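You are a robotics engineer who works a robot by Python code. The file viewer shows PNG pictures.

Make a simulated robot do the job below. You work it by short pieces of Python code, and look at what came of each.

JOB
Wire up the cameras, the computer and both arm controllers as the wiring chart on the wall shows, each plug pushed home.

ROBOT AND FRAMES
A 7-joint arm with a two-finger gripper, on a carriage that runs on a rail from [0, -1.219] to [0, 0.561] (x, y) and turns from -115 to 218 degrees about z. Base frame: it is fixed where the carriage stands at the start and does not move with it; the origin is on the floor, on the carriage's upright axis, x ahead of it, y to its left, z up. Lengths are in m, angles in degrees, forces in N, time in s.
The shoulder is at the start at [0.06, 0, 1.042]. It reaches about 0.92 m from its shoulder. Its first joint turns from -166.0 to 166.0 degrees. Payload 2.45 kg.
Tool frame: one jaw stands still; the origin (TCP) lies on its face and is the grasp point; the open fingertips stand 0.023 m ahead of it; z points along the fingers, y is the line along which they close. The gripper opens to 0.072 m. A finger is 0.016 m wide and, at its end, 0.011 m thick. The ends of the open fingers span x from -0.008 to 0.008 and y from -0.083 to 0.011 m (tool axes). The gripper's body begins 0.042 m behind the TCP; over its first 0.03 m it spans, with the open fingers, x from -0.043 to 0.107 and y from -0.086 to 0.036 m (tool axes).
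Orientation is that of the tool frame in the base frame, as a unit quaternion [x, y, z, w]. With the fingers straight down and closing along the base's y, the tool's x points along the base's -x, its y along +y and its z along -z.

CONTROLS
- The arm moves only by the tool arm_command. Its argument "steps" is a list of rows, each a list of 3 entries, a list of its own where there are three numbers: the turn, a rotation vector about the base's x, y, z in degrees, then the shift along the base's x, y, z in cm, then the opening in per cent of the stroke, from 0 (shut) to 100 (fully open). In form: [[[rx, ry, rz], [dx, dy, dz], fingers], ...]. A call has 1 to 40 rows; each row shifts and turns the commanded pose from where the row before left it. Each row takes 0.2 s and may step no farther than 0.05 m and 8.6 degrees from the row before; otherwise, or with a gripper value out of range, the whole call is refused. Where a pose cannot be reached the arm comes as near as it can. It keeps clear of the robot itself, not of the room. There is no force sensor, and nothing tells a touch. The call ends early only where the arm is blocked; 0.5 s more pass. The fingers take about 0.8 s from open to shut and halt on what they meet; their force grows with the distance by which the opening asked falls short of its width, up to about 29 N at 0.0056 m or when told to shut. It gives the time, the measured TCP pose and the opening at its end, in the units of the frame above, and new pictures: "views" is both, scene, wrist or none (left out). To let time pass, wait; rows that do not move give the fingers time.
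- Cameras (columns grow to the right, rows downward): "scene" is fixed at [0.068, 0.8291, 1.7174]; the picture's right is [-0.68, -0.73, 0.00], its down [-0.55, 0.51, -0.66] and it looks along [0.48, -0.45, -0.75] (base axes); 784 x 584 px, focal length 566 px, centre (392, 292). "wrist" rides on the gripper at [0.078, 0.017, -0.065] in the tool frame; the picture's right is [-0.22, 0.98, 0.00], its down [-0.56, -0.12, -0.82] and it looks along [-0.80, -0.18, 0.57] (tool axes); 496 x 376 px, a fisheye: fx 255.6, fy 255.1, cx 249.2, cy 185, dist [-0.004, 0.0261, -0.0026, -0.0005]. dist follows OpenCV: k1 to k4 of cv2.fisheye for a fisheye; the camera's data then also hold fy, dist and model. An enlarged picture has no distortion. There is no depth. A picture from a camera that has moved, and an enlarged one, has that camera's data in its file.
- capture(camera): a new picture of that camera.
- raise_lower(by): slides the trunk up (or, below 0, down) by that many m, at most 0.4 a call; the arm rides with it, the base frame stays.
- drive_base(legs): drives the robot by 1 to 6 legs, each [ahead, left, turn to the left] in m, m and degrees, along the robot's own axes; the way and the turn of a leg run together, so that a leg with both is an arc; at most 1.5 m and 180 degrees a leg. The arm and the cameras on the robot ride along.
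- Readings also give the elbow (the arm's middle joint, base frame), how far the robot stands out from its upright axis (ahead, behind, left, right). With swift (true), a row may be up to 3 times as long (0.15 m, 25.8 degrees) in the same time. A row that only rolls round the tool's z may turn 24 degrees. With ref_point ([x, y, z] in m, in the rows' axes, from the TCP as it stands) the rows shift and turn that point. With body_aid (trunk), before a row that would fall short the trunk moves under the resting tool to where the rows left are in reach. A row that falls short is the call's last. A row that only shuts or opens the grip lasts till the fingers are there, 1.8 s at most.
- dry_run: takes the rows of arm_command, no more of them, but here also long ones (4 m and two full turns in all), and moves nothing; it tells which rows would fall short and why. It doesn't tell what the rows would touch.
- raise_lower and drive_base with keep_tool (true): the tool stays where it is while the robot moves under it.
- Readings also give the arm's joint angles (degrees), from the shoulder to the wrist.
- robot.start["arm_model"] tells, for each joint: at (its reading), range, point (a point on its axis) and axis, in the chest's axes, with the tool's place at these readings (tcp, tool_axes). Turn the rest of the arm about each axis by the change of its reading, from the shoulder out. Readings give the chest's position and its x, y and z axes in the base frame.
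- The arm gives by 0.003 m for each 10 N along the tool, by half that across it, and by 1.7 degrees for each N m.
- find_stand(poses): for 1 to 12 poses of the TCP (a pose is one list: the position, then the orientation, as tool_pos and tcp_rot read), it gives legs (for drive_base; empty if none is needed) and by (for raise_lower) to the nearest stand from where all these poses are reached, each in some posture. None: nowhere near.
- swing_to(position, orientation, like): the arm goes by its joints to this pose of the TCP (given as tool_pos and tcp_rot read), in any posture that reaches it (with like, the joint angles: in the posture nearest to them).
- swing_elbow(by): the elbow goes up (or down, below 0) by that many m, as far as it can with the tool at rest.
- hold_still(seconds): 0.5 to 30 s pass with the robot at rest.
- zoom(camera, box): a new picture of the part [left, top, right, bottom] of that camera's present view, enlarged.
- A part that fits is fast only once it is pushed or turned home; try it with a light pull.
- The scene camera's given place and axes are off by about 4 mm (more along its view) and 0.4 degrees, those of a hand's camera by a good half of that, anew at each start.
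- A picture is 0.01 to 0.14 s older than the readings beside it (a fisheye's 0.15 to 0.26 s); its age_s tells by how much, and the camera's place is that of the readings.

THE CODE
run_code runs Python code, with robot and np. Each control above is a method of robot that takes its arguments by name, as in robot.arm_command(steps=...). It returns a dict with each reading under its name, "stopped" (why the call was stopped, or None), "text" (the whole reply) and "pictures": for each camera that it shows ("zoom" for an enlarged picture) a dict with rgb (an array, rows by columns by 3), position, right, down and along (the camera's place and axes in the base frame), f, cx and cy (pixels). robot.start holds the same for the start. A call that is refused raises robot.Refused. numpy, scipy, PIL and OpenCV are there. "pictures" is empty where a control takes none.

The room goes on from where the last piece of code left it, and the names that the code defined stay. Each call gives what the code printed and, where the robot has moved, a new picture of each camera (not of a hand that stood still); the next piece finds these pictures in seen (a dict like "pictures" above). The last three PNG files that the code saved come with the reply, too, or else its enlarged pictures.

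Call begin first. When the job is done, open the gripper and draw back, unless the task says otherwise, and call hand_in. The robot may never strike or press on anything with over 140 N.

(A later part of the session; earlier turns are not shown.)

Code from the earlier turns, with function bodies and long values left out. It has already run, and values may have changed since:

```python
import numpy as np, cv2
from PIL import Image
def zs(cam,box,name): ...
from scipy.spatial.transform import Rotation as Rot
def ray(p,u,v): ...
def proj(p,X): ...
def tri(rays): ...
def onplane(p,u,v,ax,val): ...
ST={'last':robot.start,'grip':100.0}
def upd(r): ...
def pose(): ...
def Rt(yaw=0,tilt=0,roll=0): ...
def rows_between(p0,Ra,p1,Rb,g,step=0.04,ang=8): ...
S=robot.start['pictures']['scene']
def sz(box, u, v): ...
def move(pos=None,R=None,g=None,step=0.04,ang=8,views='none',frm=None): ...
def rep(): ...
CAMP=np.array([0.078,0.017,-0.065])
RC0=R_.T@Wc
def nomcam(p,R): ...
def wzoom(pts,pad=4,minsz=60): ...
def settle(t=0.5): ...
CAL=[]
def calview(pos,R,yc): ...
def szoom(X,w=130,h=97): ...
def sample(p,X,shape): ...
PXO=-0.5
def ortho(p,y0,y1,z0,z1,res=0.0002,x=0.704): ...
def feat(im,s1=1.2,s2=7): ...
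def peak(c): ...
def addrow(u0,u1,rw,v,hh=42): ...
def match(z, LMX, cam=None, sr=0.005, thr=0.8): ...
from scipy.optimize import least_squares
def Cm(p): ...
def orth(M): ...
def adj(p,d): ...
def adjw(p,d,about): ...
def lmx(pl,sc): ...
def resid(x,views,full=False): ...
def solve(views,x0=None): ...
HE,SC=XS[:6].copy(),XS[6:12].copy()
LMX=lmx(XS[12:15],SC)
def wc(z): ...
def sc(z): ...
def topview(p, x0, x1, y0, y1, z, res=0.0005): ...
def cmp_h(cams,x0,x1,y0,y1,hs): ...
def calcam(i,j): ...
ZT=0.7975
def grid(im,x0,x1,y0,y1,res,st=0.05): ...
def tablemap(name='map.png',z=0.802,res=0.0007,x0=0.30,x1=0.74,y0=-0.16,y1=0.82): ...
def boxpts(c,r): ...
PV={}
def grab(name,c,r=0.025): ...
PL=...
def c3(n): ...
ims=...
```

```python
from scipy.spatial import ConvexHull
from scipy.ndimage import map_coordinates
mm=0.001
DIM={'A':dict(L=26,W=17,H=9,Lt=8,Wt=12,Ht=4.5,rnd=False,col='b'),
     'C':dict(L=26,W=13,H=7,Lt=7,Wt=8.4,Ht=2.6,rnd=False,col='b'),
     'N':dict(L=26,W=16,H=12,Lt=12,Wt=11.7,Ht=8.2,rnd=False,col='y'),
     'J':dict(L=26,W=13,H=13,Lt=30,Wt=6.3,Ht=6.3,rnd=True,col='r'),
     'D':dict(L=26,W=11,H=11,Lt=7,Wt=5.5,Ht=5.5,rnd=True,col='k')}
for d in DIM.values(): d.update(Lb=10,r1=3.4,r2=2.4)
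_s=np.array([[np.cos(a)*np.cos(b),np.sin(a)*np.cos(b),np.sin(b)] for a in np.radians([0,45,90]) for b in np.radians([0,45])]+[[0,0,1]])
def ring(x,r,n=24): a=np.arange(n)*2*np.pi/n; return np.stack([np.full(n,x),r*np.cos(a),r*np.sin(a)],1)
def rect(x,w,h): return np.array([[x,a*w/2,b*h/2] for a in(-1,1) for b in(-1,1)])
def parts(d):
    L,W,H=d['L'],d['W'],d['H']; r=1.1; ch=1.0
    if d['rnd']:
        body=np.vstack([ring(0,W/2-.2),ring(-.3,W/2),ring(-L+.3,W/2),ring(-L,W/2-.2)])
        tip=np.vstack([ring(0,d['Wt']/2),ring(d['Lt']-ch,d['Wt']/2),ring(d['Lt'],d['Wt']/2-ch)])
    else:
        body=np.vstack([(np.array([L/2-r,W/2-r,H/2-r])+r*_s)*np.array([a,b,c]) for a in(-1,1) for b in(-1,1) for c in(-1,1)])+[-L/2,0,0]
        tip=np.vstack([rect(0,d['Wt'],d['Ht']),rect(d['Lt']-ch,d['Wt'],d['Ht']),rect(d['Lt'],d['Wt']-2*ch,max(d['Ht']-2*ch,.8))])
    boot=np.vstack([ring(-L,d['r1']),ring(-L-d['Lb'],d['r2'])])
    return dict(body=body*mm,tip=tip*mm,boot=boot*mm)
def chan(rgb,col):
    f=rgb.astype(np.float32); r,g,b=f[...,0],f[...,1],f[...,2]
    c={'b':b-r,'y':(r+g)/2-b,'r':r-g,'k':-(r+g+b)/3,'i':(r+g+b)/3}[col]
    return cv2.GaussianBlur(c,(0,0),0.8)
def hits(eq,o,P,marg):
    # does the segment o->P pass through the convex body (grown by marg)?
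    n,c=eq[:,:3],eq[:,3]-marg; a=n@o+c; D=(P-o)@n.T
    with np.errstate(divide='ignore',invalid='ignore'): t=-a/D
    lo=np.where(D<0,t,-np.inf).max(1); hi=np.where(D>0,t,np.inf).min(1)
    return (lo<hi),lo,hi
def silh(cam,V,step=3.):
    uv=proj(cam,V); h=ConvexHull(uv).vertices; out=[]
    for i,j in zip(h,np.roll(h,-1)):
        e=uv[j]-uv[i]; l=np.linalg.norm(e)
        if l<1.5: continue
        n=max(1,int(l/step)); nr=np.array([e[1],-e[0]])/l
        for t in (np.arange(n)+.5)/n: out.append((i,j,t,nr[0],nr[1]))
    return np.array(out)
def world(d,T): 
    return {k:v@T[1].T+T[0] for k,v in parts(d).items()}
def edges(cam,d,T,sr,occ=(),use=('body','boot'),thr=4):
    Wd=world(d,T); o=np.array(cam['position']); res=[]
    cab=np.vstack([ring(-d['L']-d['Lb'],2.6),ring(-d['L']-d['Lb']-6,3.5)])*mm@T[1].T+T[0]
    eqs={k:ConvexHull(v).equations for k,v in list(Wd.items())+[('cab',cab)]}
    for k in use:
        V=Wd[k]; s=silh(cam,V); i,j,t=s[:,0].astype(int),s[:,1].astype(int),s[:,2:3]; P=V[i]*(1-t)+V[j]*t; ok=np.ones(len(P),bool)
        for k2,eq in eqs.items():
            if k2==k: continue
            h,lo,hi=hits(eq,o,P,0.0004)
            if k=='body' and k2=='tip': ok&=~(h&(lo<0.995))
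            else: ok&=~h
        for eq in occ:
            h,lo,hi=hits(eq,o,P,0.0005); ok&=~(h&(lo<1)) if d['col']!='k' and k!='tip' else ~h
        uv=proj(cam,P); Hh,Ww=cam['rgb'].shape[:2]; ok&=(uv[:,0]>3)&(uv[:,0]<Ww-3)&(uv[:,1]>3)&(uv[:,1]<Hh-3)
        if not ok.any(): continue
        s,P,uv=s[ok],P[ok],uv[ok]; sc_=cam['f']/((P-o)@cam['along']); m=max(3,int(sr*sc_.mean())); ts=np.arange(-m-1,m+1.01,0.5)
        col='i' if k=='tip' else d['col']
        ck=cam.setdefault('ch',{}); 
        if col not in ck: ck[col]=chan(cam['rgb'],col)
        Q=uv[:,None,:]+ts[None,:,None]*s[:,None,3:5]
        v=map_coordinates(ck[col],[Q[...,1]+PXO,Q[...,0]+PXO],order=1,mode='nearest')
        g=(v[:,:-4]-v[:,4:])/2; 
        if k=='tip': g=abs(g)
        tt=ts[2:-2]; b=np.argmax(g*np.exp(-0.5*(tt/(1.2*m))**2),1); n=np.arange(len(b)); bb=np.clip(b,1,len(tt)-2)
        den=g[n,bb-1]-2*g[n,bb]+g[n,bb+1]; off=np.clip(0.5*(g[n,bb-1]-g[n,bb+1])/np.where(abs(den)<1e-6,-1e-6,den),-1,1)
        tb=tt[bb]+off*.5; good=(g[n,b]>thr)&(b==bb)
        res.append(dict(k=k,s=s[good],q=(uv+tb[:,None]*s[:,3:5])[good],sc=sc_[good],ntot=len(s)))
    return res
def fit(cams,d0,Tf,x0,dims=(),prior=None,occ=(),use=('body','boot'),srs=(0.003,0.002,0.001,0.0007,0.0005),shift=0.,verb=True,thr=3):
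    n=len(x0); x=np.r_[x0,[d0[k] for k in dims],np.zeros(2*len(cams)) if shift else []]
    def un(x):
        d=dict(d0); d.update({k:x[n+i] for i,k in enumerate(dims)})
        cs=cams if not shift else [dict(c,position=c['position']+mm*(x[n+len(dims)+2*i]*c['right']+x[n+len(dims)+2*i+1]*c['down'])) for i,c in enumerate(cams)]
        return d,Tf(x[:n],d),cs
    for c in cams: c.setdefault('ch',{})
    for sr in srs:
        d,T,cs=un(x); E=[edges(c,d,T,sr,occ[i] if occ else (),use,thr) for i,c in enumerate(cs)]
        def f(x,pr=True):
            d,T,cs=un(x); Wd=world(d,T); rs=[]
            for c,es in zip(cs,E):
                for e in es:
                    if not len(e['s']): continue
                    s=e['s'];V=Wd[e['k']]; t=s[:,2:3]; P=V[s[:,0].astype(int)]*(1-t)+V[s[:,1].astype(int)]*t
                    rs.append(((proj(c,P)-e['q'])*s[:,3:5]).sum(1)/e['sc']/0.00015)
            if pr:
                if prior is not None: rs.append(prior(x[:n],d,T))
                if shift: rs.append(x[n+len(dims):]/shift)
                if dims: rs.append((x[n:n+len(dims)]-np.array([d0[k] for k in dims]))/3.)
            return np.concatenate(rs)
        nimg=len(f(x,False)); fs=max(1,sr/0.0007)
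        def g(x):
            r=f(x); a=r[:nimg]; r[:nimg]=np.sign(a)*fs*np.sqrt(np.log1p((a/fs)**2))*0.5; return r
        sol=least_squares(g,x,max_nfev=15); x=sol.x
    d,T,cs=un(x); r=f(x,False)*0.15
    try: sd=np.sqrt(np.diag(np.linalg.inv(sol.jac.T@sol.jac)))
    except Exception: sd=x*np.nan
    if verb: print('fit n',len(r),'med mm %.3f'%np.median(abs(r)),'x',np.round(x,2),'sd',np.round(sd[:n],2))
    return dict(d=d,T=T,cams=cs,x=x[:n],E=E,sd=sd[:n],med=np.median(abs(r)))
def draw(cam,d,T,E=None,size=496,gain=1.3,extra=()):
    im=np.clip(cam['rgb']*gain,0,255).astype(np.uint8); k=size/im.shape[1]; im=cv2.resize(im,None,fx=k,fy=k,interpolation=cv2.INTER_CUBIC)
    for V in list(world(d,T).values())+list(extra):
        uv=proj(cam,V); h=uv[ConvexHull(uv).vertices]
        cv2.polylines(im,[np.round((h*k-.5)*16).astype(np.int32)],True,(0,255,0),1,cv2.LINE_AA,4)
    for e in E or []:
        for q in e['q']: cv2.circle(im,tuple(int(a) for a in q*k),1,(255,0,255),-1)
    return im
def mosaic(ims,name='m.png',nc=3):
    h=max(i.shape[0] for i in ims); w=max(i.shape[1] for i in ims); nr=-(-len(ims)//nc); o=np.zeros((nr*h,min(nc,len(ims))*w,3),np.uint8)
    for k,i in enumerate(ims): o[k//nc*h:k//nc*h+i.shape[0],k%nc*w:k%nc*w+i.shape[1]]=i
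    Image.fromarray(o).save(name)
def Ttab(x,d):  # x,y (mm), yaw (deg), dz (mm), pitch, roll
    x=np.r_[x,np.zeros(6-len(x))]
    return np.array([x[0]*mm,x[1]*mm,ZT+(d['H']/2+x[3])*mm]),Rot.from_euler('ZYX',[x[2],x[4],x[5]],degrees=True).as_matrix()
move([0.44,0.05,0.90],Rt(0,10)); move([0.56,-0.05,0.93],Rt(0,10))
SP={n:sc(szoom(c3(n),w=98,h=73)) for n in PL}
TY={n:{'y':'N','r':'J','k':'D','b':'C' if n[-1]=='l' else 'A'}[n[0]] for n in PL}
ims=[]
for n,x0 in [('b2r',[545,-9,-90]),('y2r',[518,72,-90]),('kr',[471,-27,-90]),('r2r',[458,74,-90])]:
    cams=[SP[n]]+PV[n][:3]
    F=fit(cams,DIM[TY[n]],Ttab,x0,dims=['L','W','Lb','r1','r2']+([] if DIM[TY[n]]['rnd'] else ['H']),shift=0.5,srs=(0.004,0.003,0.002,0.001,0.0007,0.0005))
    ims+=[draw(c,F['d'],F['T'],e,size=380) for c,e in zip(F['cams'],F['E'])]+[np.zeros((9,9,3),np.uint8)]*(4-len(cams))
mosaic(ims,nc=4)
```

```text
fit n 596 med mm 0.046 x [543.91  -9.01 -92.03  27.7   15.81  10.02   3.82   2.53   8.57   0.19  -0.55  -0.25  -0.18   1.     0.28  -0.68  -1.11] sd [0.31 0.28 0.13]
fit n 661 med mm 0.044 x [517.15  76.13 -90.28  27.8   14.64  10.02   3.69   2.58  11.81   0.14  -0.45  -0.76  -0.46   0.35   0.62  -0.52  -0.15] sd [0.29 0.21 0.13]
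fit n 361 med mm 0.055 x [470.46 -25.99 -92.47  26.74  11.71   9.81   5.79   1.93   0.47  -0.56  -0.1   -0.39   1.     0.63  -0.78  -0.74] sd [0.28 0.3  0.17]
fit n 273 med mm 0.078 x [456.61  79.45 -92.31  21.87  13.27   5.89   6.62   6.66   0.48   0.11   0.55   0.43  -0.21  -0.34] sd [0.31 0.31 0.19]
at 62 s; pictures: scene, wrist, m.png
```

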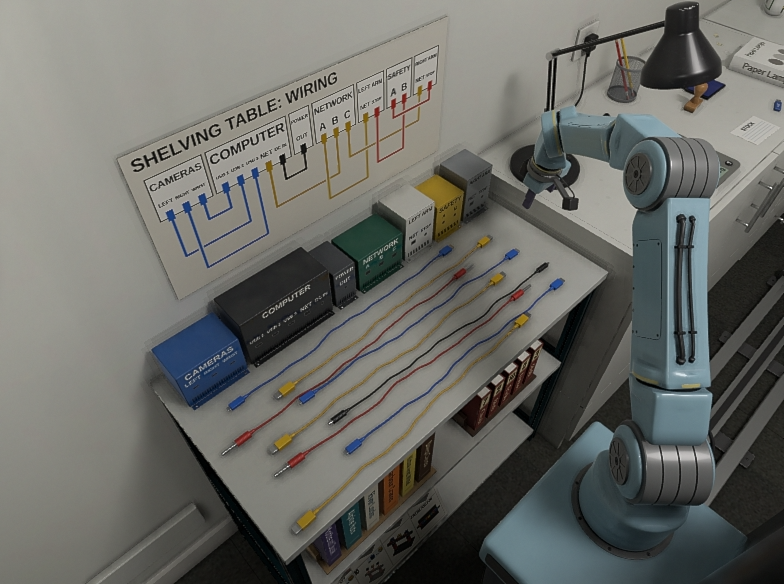

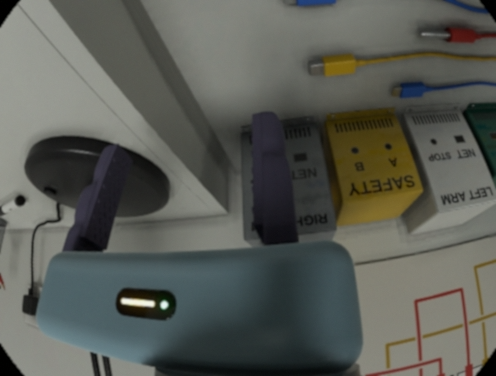

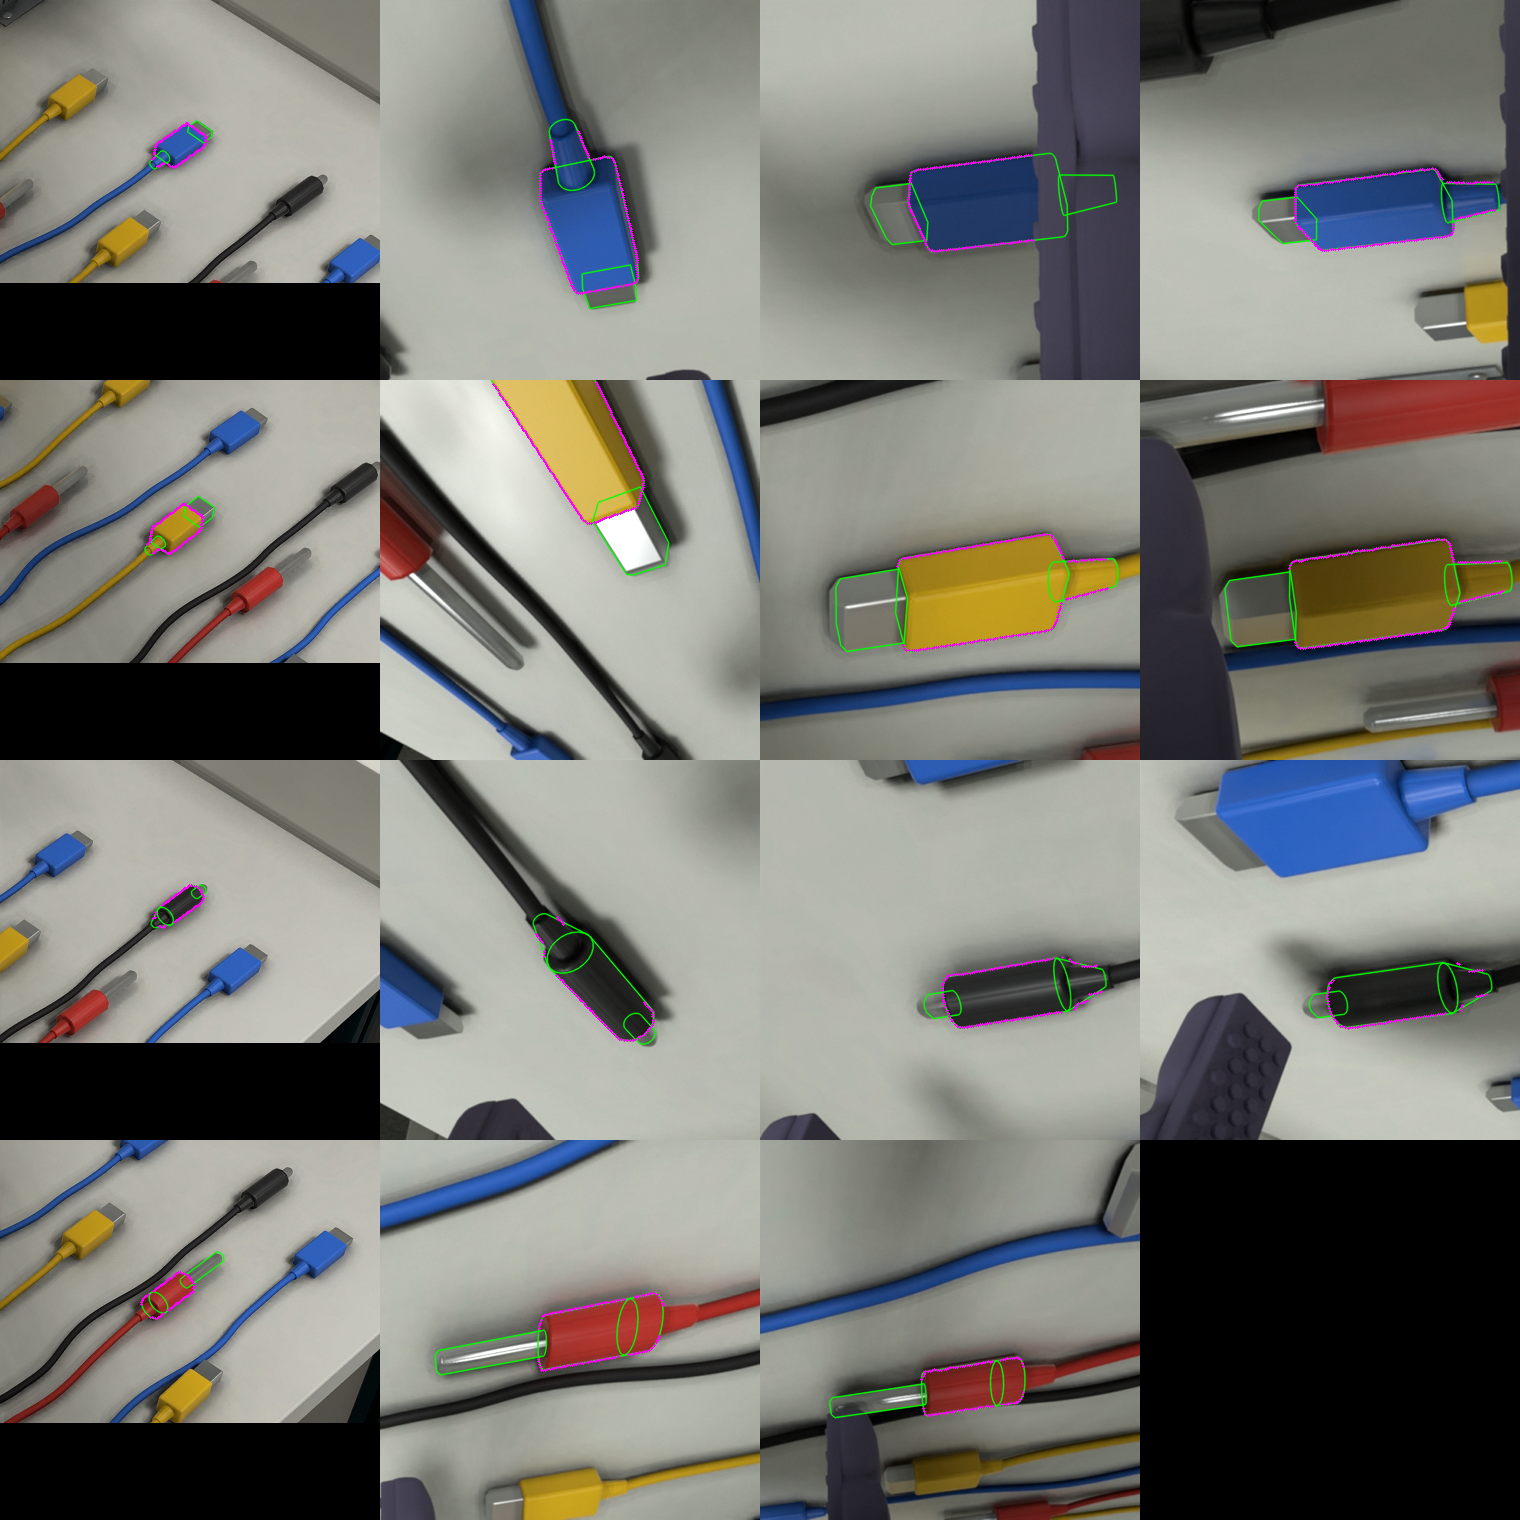

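```python
for d in DIM.values(): d.update(L=27.8,Lb=10,r1=3.7,r2=2.55)
DIM['A'].update(W=15.8,H=8.6,Lt=9.5); DIM['N'].update(W=14.7,H=11.8,Lt=13.5); DIM['J'].update(W=13.2,H=13.2); DIM['D'].update(W=11.5,H=11.5,Lt=8)
ims=[]
for n,x0 in [('b3r',[421,-9,-90]),('y2r',[517,76,-90]),('kr',[470.5,-26,-92.5]),('r2r',[456.6,79.4,-92.3])]:
    cams=[SP[n]]+PV[n][:3]; rd=DIM[TY[n]]['rnd']
    F=fit(cams,DIM[TY[n]],Ttab,x0,dims=['W','Lt','Wt']+([] if rd else ['H','Ht']),use=('body','boot','tip'),shift=0.5,srs=(0.002,0.001,0.001,0.0007,0.0005),thr=1.5)
    ims+=[draw(c,F['d'],F['T'],e,size=380) for c,e in zip(F['cams'],F['E'])][1:3]
mosaic(ims,nc=4)
ims=[]
for n in ['b1l','b2l','b3l']:
    F=fit([SP[n]],DIM['C'],Ttab,[PL[n][0]*1000,PL[n][1]*1000+14,90],dims=['W','H','Lt','Wt','Ht'],use=('body','boot','tip'),thr=1.5)
    c=dict(SP[n]); c['rgb']=c['rgb'][142:442,242:542].copy(); c['cx']-=242;c['cy']-=142
    ims.append(draw(c,F['d'],F['T'],size=500))
mosaic(ims,'m2.png')
```

```text
fit n 488 med mm 0.049 x [419.56  -8.45 -91.17  15.7    8.87  11.98   8.49   4.31   0.63  -0.52   1.    -0.12  -0.31  -0.09] sd [0.22 0.33 0.1 ]
fit n 903 med mm 0.045 x [517.12  76.13 -90.41  14.63  13.24  11.39  11.83   8.4    0.14  -0.46  -0.77  -0.46   0.37   0.65  -0.55  -0.14] sd [0.25 0.2  0.09]
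fit n 595 med mm 0.079 x [470.35 -25.95 -92.4   11.65   8.77   5.3    0.66  -0.69  -0.2   -0.2    0.99   0.67  -0.82  -0.63] sd [0.26 0.29 0.1 ]
fit n 537 med mm 0.066 x [456.44  79.49 -92.27  13.28  29.15   6.39   0.69   0.11   0.63   0.29  -0.15  -0.37] sd [0.27 0.3  0.06]
fit n 164 med mm 0.018 x [645.35 682.65  91.13  15.37   3.43   6.93   8.53   2.25] sd [0.25 0.08 0.2 ]
fit n 152 med mm 0.041 x [568.18 581.23  87.92  15.17   3.41   7.08   8.82   1.7 ] sd [0.17 0.09 0.21]
fit n 164 med mm 0.025 x [435.58 581.89  88.64  14.77   2.93   7.1    8.61   1.88] sd [0.13 0.08 0.17]
at 62 s; pictures: m.png, m2.png
```

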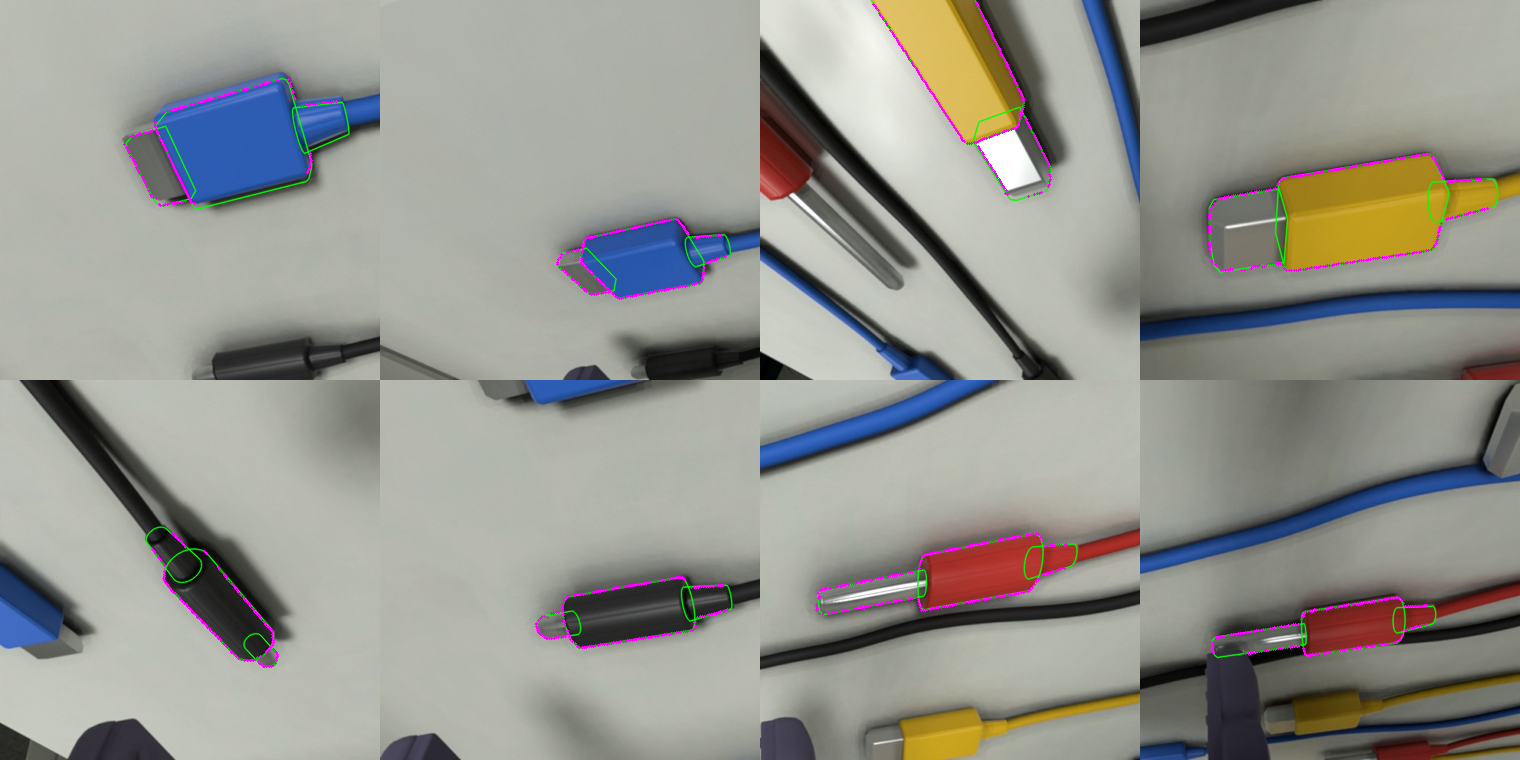

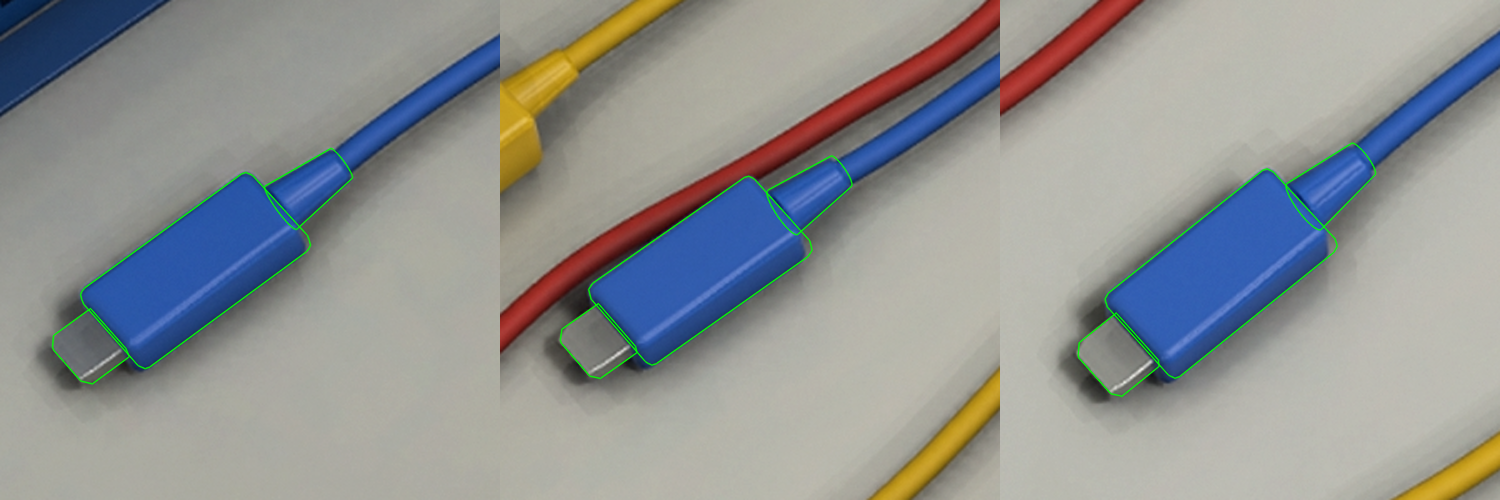

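```python
DIM['A'].update(W=15.8,H=8.5,Lt=9.0,Wt=12,Ht=4.4); DIM['N'].update(W=14.7,H=11.8,Lt=13.2,Wt=11.5,Ht=8.3); DIM['J'].update(W=13.3,H=13.3,Lt=29.3,Wt=6.35,Ht=6.35); DIM['D'].update(W=11.6,H=11.6,Lt=8.8,Wt=5.4,Ht=5.4); DIM['C'].update(W=12.4,H=7.5,Lt=6.8)
CMD={'p':pose()[0],'R':pose()[1]}; LOG=[]
def go(pos=None,R=None,g=None,step=0.04,ang=8,views='none',n=None):
    p0,Ra=CMD['p'],CMD['R']
    pos=p0 if pos is None else np.array(pos,float); R=Ra if R is None else R
    if g is not None: ST['grip']=g
    rows=rows_between(p0,Ra,pos,R,ST['grip'],step,ang)
    for i in range(0,len(rows),40):
        r=upd(robot.arm_command(steps=rows[i:i+40],views=views))
        if r.get('stopped'):
            CMD['p'],CMD['R']=pose(); print(r['text']); raise RuntimeError('stopped')
    CMD['p'],CMD['R']=pos.copy(),R.copy()
    p,Rn=pose(); ST['err']=(p-pos,Rot.from_matrix(Rn@R.T).as_rotvec(degrees=True)); LOG.append(np.r_[ST['err'][0]*1000,ST['err'][1]])
    return r
go([0.50,0.10,1.05],Rt(0,15)); rep()
go([0.50,0.45,1.10],Rt(45,15)); rep()
Sx=sc(S); P=np.array([0.52,0.50,1.10]); y=Sx['position']-P; y/=np.linalg.norm(y); z=np.cross(y,[0,0,1]); z/=np.linalg.norm(z); z*=np.sign(z[0]); x=np.cross(y,z)
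Rside=np.stack([x,y,z],1); print(Rside)
print(robot.dry_run(steps=rows_between(CMD['p'],CMD['R'],P,Rside,100))['text'])
```

```text
pos [0.4978 0.0984 1.0483] err mm [-2.2 -1.6 -1.7] deg [ 0.1136 -0.4013  0.015 ] gap 0.0718 q [40.6, 13.5, 16.6, 102.1, -12.6, 59.5, -42.9]
pos [0.4991 0.4503 1.1006] err mm [-0.9  0.3  0.6] deg [-0.0072 -0.0691  0.3126] gap 0.0718 q [17.5, 11.2, 40.0, 98.6, -20.2, 69.2, -43.0]
[[-0.6028 -0.5506  0.5774]
 [ 0.4263  0.3894  0.8164]
 [-0.6744  0.7383 -0.    ]]
every row is in reach
at 66 s; pictures: scene, wrist
```

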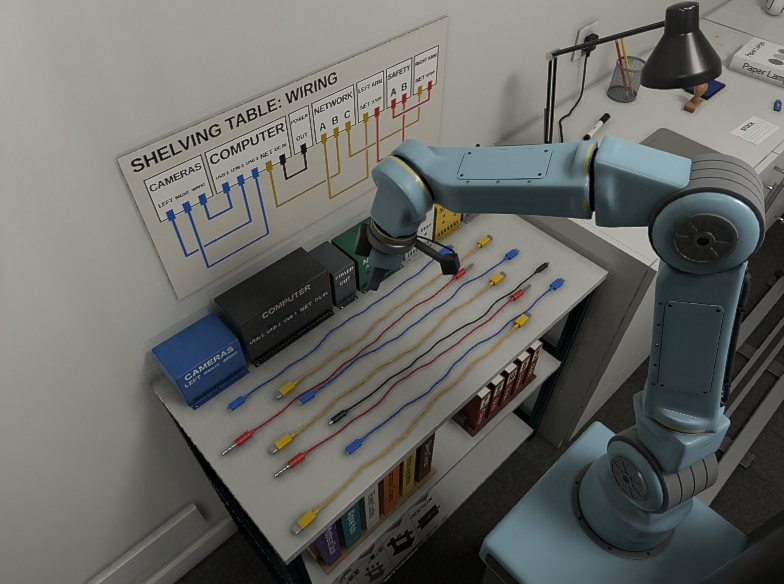

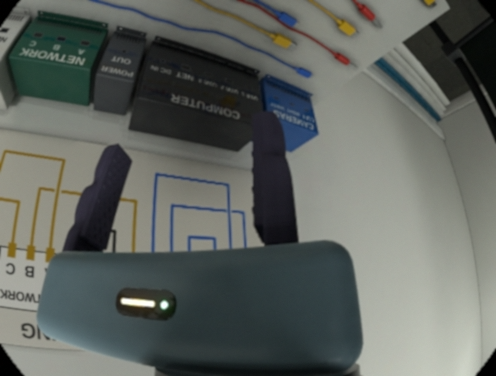

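```python
def toolview(z,ax,name,a0,a1,b0,b1,res=0.0003,off=0):
    p,R=pose(); A,B=np.meshgrid(np.arange(a0,a1,res),np.arange(b0,b1,res))
    X=p+A[...,None]*R[:,ax]+B[...,None]*R[:,2]+off*R[:,1-ax]
    im,ok=sample(z,X,A.shape); im=np.clip(im*1.5,0,255).astype(np.uint8)
    for a in np.arange(np.ceil(a0/0.02)*0.02,a1,0.02):
        cv2.putText(im,'%d'%round(a*1000),(int((a-a0)/res)-10,12),0,0.4,(255,255,0),1)
        for b in np.arange(np.ceil(b0/0.02)*0.02,b1,0.02): cv2.drawMarker(im,(int((a-a0)/res),int((b-b0)/res)),(255,255,0),cv2.MARKER_CROSS,5,1)
    for b in np.arange(np.ceil(b0/0.02)*0.02,b1,0.02): cv2.putText(im,'%d'%round(b*1000),(0,int((b-b0)/res)+4),0,0.4,(255,255,0),1)
    Image.fromarray(im).save(name)
go(P,Rside,g=32); settle(); rep()
z=sc(szoom(P-0.08*Rside[:,2]+0.02*Rside[:,0],w=260,h=200)); toolview(z,0,'m.png',-0.09,0.13,-0.2,0.04)
R2=Rside@Rot.from_euler('z',-90,degrees=True).as_matrix()
print(R2, robot.dry_run(steps=rows_between(CMD['p'],CMD['R'],P,R2,32))['text'])
go(P,R2); settle(); rep()
z=sc(szoom(P-0.08*R2[:,2]-0.02*R2[:,1],w=260,h=200)); toolview(z,1,'m2.png',-0.12,0.1,-0.2,0.04)
```

```text
pos [0.5192 0.4992 1.0988] err mm [-0.8 -0.7 -1.3] deg [-0.0065 -0.1642 -0.134 ] gap 0.0234 q [37.4, 19.7, 54.7, 129.0, 112.8, 60.0, -131.1]
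[[ 0.5506 -0.6028  0.5774]
 [-0.3894  0.4263  0.8164]
 [-0.7383 -0.6744  0.    ]] would fall short: row 8, 9, 10, 11, 12 (row 8: joint 7 at its end (1 is at the shoulder); short by 0.0 m and 6.0 degrees; another posture of the arm reaches the last pose; with body_aid the robot looks for a place from which the rows are in reach)
pos [0.5189 0.5013 1.1014] err mm [-1.2  1.5  1.3] deg [19.6947 27.4362  0.1706] gap 0.0234 q [-70.2, 43.3, -87.1, 128.9, 91.6, 125.8, -172.4]
at 75 s; pictures: scene, wrist, m.png, m2.png
```

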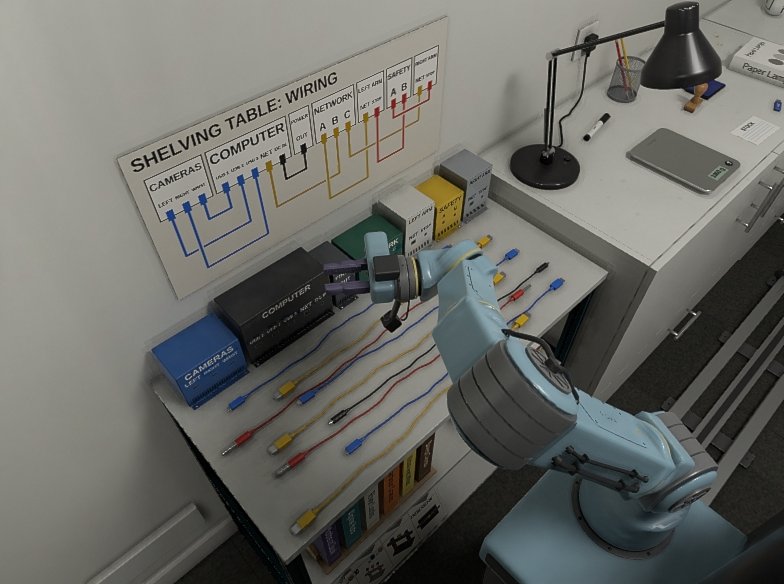

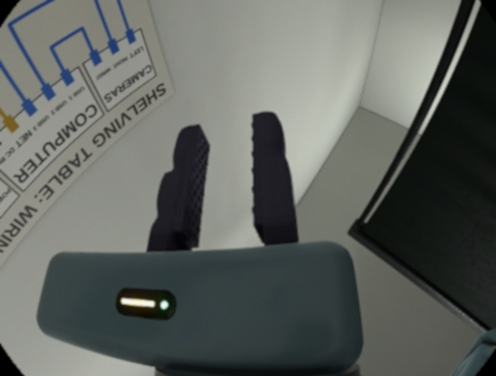

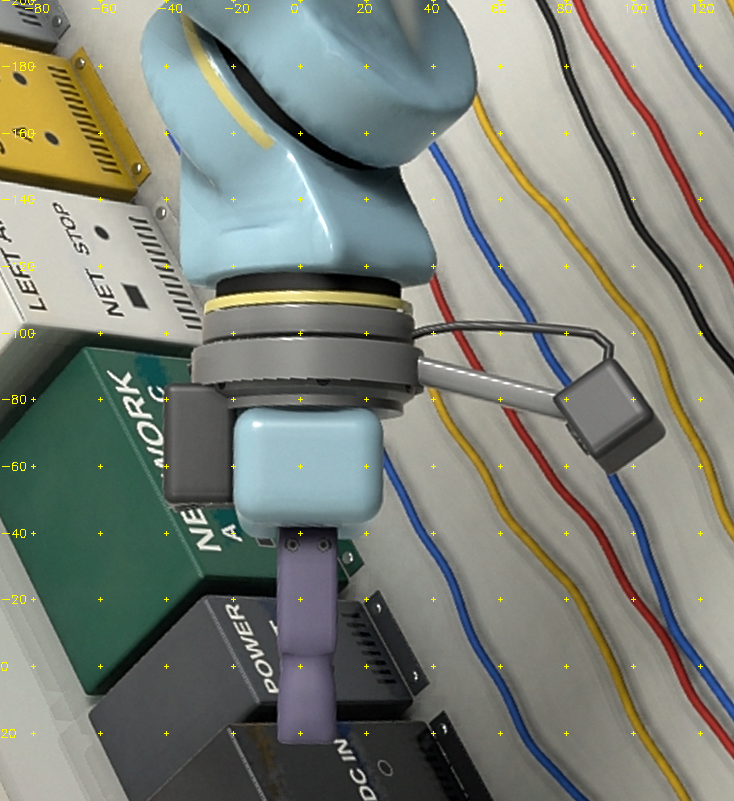

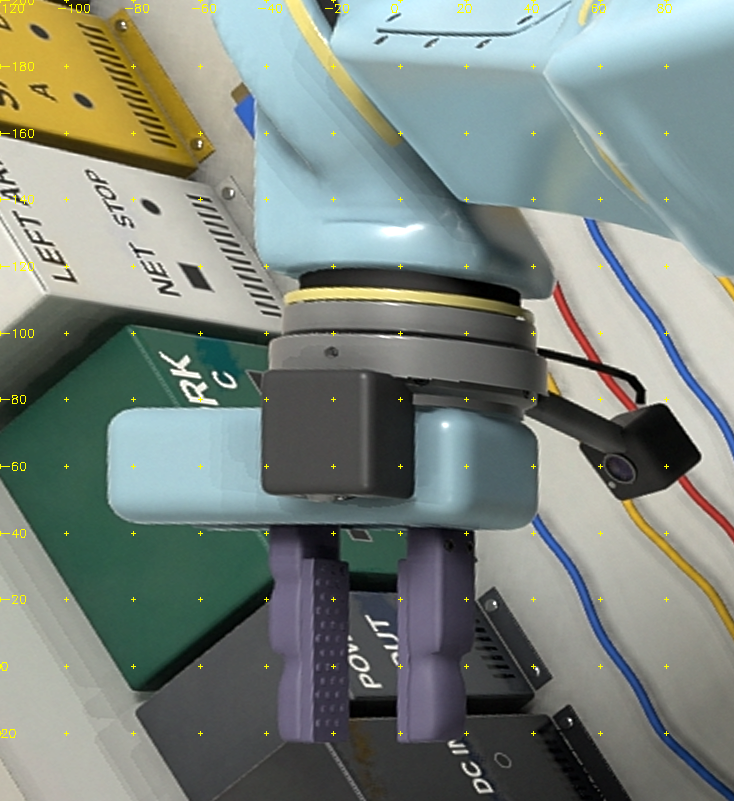

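```python
print(ST['last']['text'])
r=upd(robot.swing_to(position=[0.50,0.42,1.08],orientation=list(Rot.from_matrix(Rt(0,20)).as_quat()),like=[-10,12,0,100,-15,60,10])); print(r['text'])
CMD['p'],CMD['R']=np.array([0.50,0.42,1.08]),Rt(0,20); LOG=[]
def go(pos=None,R=None,g=None,step=0.04,ang=8,views='none',check=True):
    p0,Ra=CMD['p'],CMD['R']
    pos=p0 if pos is None else np.array(pos,float); R=Ra if R is None else R
    if g is not None: ST['grip']=g
    rows=rows_between(p0,Ra,pos,R,ST['grip'],step,ang)
    big=np.linalg.norm(pos-p0)>0.03 or Rot.from_matrix(R@Ra.T).magnitude()>0.15
    if big and check and len(rows)<=40:
        t=robot.dry_run(steps=rows)['text']
        if 'every row is in reach' not in t: raise RuntimeError(t)
    for i in range(0,len(rows),40):
        r=upd(robot.arm_command(steps=rows[i:i+40],views=views))
        if r.get('stopped'):
            CMD['p'],CMD['R']=pose(); print(r['text']); raise RuntimeError('stopped')
    CMD['p'],CMD['R']=pos.copy(),R.copy()
    p,Rn=pose(); ST['err']=(p-pos,Rot.from_matrix(Rn@R.T).as_rotvec(degrees=True)); LOG.append(np.r_[ST['err'][0]*1000,ST['err'][1]])
    if np.linalg.norm(ST['err'][0])>0.008 or np.linalg.norm(ST['err'][1])>3:
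        print(r['text']); raise RuntimeError('pose off')
    return r
go([0.60,0.62,0.90],Rt(0,22),g=32); rep()
```

```text
time: 75.5
tool_pos: [0.5189, 0.5013, 1.1014]
tcp_rot: [-0.37, 0.6, 0.278, 0.653]
finger_gap: 0.0234
joint angles: [-70.2, 43.3, -87.1, 128.9, 91.6, 125.8, -172.4]
elbow: [0.1892, 0.5504, 1.236]
trunk travel left (down, up): [-0.425, 0.165]
robot x, y, heading: [-0.0036, 0.3024, -0.1]
stands out: [0.56, 0.228, 0.471, 1.73]
chest position: [0.0002, 0.3004, 0.9422]
chest axes: [[1.0, -0.0045, 0.0], [0.0045, 1.0, 0.0], [0.0, 0.0, 1.0]]
time: 80.9
tool_pos: [0.5003, 0.4194, 1.0797]
tcp_rot: [0.0, 0.985, -0.002, 0.174]
finger_gap: 0.0234
joint angles: [-17.3, 6.3, 0.6, 106.6, -23.4, 56.4, 7.1]
elbow: [0.1411, 0.3284, 1.3427]
trunk travel left (down, up): [-0.425, 0.165]
robot x, y, heading: [-0.0036, 0.3024, -0.1]
stands out: [0.523, 0.228, 0.471, 1.73]
chest position: [0.0002, 0.3007, 0.9419]
chest axes: [[1.0, -0.0045, 0.0002], [0.0045, 1.0, 0.0], [-0.0002, 0.0, 1.0]]
pos [0.6004 0.6183 0.9007] err mm [ 0.4 -1.7  0.7] deg [-0.0219 -0.0133  0.1124] gap 0.0234 q [-35.0, 39.4, -1.2, 87.3, -30.3, 42.3, 36.8]
at 83 s; pictures: scene, wrist
```

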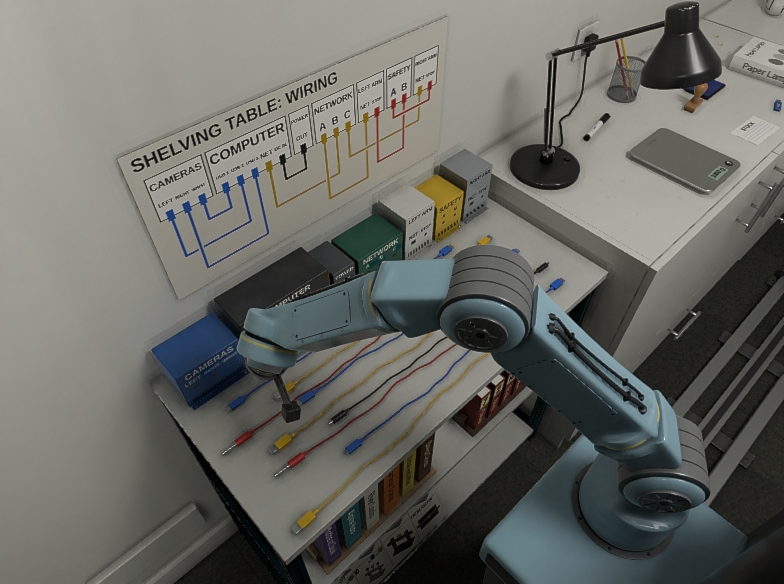

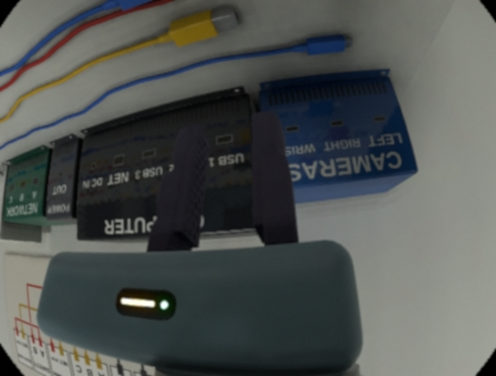

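```python
def toolof(cam):
    # tool pose that belongs to a corrected wrist camera
    C=Cm(cam)@Rot.from_rotvec(HE[3:6]).as_matrix().T; pos=cam['position']-C@HE[:3]; R=orth(C@RC0.T); return pos-R@CAMP,R
# tie the nominal mount to the pictures' data
Rs=[c['tool'][1].T@orth(Cm(c['z'][0])) for c in CAL]; RC0=orth(sum(Rs)); CAMP=np.mean([c['tool'][1].T@(c['z'][0]['position']-c['tool'][0]) for c in CAL],0); print(CAMP)
def pnp(zl,verb=True,sr=0.005,thr=0.8):
    cams=[wc(z) for z in zl]; about=zl[0]['tool'][0]; x=np.zeros(6)
    for it in range(2):
        obs=[np.array(match(z,LMX,cam=adjw(c,x,about),sr=sr if it==0 else 0.0012,thr=thr)) for z,c in zip(zl,cams)]
        if sum(len(o) for o in obs)<2: print('pnp: too few'); return cams,x,0
        def f(x):
            rs=[]
            for c,ob in zip(cams,obs):
                if not len(ob): continue
                cam=adjw(c,x,about); X=LMX[ob[:,0].astype(int)]
                rs.append(((proj(cam,X)-ob[:,1:3])*(((X-cam['position'])@cam['along'])/cam['f'])[:,None]).ravel()/0.0001)
            r=np.concatenate(rs); r=np.sign(r)*np.sqrt(4*np.log1p(r*r/4))
            return np.r_[r,x/np.array([.0007]*3+[.002]*3)]
        x=least_squares(f,x,x_scale=0.001).x
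    n=sum(len(o) for o in obs)
    if verb: print('pnp n',n,'med %.3f'%(np.median(abs(f(x)[:-6]))*.1),'corr',np.round(x[:3]*1000,2),np.round(np.degrees(x[3:]),2))
    return [adjw(c,x,about) for c in cams],x,n
def facez(y,w=0.06,z0=0.825,z1=0.885): return wzoom([[0.695,y+a,b] for a in(-w,w) for b in (z0,z1)])
go([0.63,0.64,0.865]); 
for d in [(0,0,0),(0,0.5,0),(0,0.5,0),(0,-0.5,0),(0,0,0.5),(0,0,0.5),(0,0,-0.5),(2,0,0),(2,0,0),(-2,0,0),(0,-0.5,-0.5)]:
    go(CMD['p']+np.array(d)*mm); settle()
    cs,x,n=pnp([facez(0.63,0.08)],verb=False); p,R=toolof(cs[0]); print(d,n,'true-cmd',np.round((p-CMD['p'])*1000,2),np.round(Rot.from_matrix(R@CMD['R'].T).as_rotvec(degrees=True),2),'read-cmd',np.round((pose()[0]-CMD['p'])*1000,2))
z=wzoom(boxpts(c3('b1l'),0.025)); c1=adjw(wc(z),x,z['tool'][0])
F=fit([SP['b1l'],c1],DIM['C'],Ttab,[645,683,91],dims=['W','H','Lt','Wt','Ht'],use=('body','boot','tip'),thr=1.5,shift=0.3,srs=(0.002,0.001,0.001,0.0007,0.0005))
mosaic([draw(c,F['d'],F['T'],e) for c,e in zip(F['cams'],F['E'])])
```

```text
[ 0.0776  0.0175 -0.0644]
(0, 0, 0) 10 true-cmd [-0.26 -0.75 -0.49] [-0.04  0.02  0.06] read-cmd [ 0.7 -0.6  0.6]
(0, 0.5, 0) 10 true-cmd [-0.26 -1.26 -0.49] [-0.04  0.02  0.06] read-cmd [ 0.7 -1.1  0.6]
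(0, 0.5, 0) 10 true-cmd [ 0.47 -1.   -0.54] [-0.04  0.03  0.08] read-cmd [ 0.1  0.  -0.7]
(0, -0.5, 0) 10 true-cmd [ 0.48 -0.51 -0.48] [-0.04  0.03  0.07] read-cmd [ 0.1  0.5 -0.7]
(0, 0, 0.5) 10 true-cmd [ 0.46 -0.54  0.06] [-0.04  0.04  0.09] read-cmd [1.4 0.4 0. ]
(0, 0, 0.5) 10 true-cmd [ 0.47 -0.57 -0.49] [-0.04  0.04  0.09] read-cmd [ 1.4  0.4 -0.6]
(0, 0, -0.5) 10 true-cmd [ 0.47 -0.57  0.01] [-0.04  0.04  0.09] read-cmd [ 1.4  0.4 -0.1]
(2, 0, 0) 10 true-cmd [-0.14 -0.48 -0.2 ] [-0.06 -0.06  0.06] read-cmd [-0.4  0.7  1. ]
(2, 0, 0) 10 true-cmd [-0.01 -1.14 -0.01] [-0.05  0.04  0.09] read-cmd [ 1.6 -1.1 -0.5]
(-2, 0, 0) 10 true-cmd [-0.2  -0.43 -0.03] [-0.04 -0.    0.05] read-cmd [-0.6 -0.6 -0.2]
(0, -0.5, -0.5) 10 true-cmd [ 0.61 -0.66 -0.6 ] [-0.04  0.06  0.07] read-cmd [ 0.7  0.4 -0.5]
fit n 386 med mm 0.032 x [643.89 683.33  91.22  12.68   7.59   6.65   8.64   2.14   0.     0.09  -0.06  -0.14] sd [0.22 0.21 0.13]
at 94 s; pictures: scene, wrist, m.png
```

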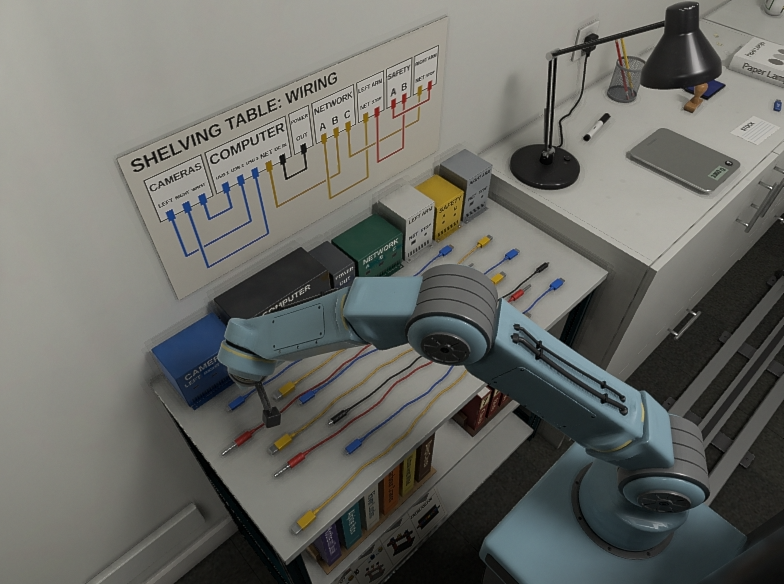

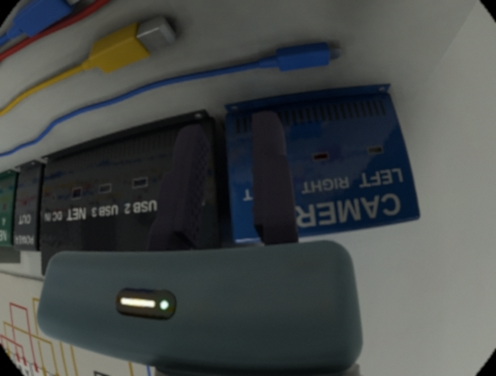

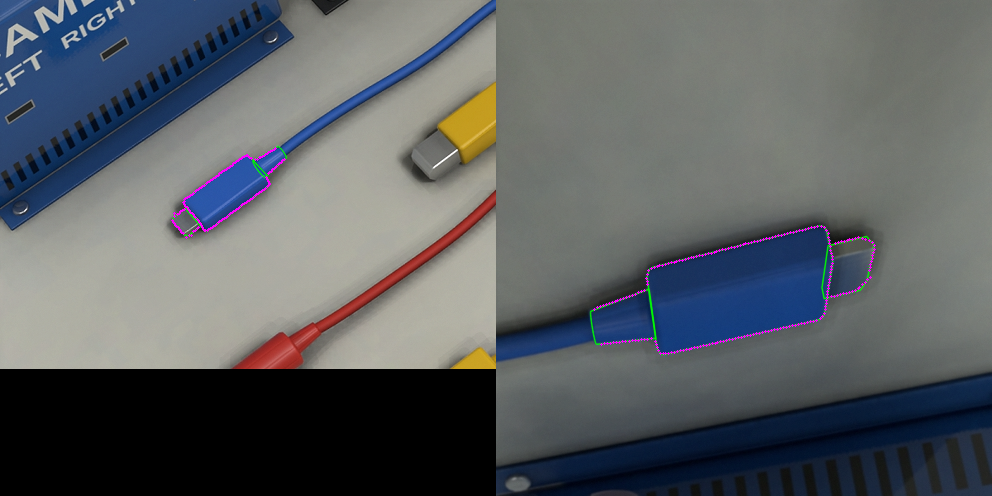

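```python
DIM['C'].update(W=12.7,H=7.6,Lt=6.7,Wt=8.5,Ht=2.4)
def tcam(z):
    # the corrected wrist camera in the tool frame
    C=RC0; q=dict(z); q.pop('ch',None); q['position']=CAMP+C@HE[:3]; C=C@Rot.from_rotvec(HE[3:6]).as_matrix(); q['right'],q['down'],q['along']=C[:,0],C[:,1],C[:,2]; return q
def tzoom(pts,pad=2):
    p,R=pose(); return wzoom(np.array(pts)@R.T+p,pad=pad)
def fingers(gap):
    prof=[(0,23),(7,23),(11,15),(12,-3),(15,-8),(15,-42),(0,-42)]
    a=np.array([[x,y,z] for x in(-8,8) for y,z in prof])*mm
    b=a*[1,-1,1]+[0,-gap,0]
    return [a,b]
z=tzoom([[0.012,-0.04,0.03],[0.012,0.018,0.03],[-0.01,0.018,-0.01],[-0.01,-0.04,-0.01]]); c=tcam(z); gap=ST['last']['finger_gap']
im=cv2.resize(np.clip(c['rgb']*2.2,0,255).astype(np.uint8),None,fx=2,fy=2,interpolation=cv2.INTER_CUBIC)
for V in fingers(gap):
    uv=proj(c,V)*2-.5
    for k in (0,7): cv2.polylines(im,[np.round(uv[k:k+7]*16).astype(np.int32)],True,(0,255,0),1,cv2.LINE_AA,4)
    for k in range(2): cv2.line(im,tuple(np.round(uv[k]).astype(int).tolist()),tuple(np.round(uv[k+7]).astype(int).tolist()),(255,255,0),1)
Image.fromarray(im).save('m.png'); print(c['f'],c['position'],gap); ZF=c
```

```text
840.4 [ 0.0793  0.0154 -0.0637] 0.0234
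at 94 s; pictures: m.png
```

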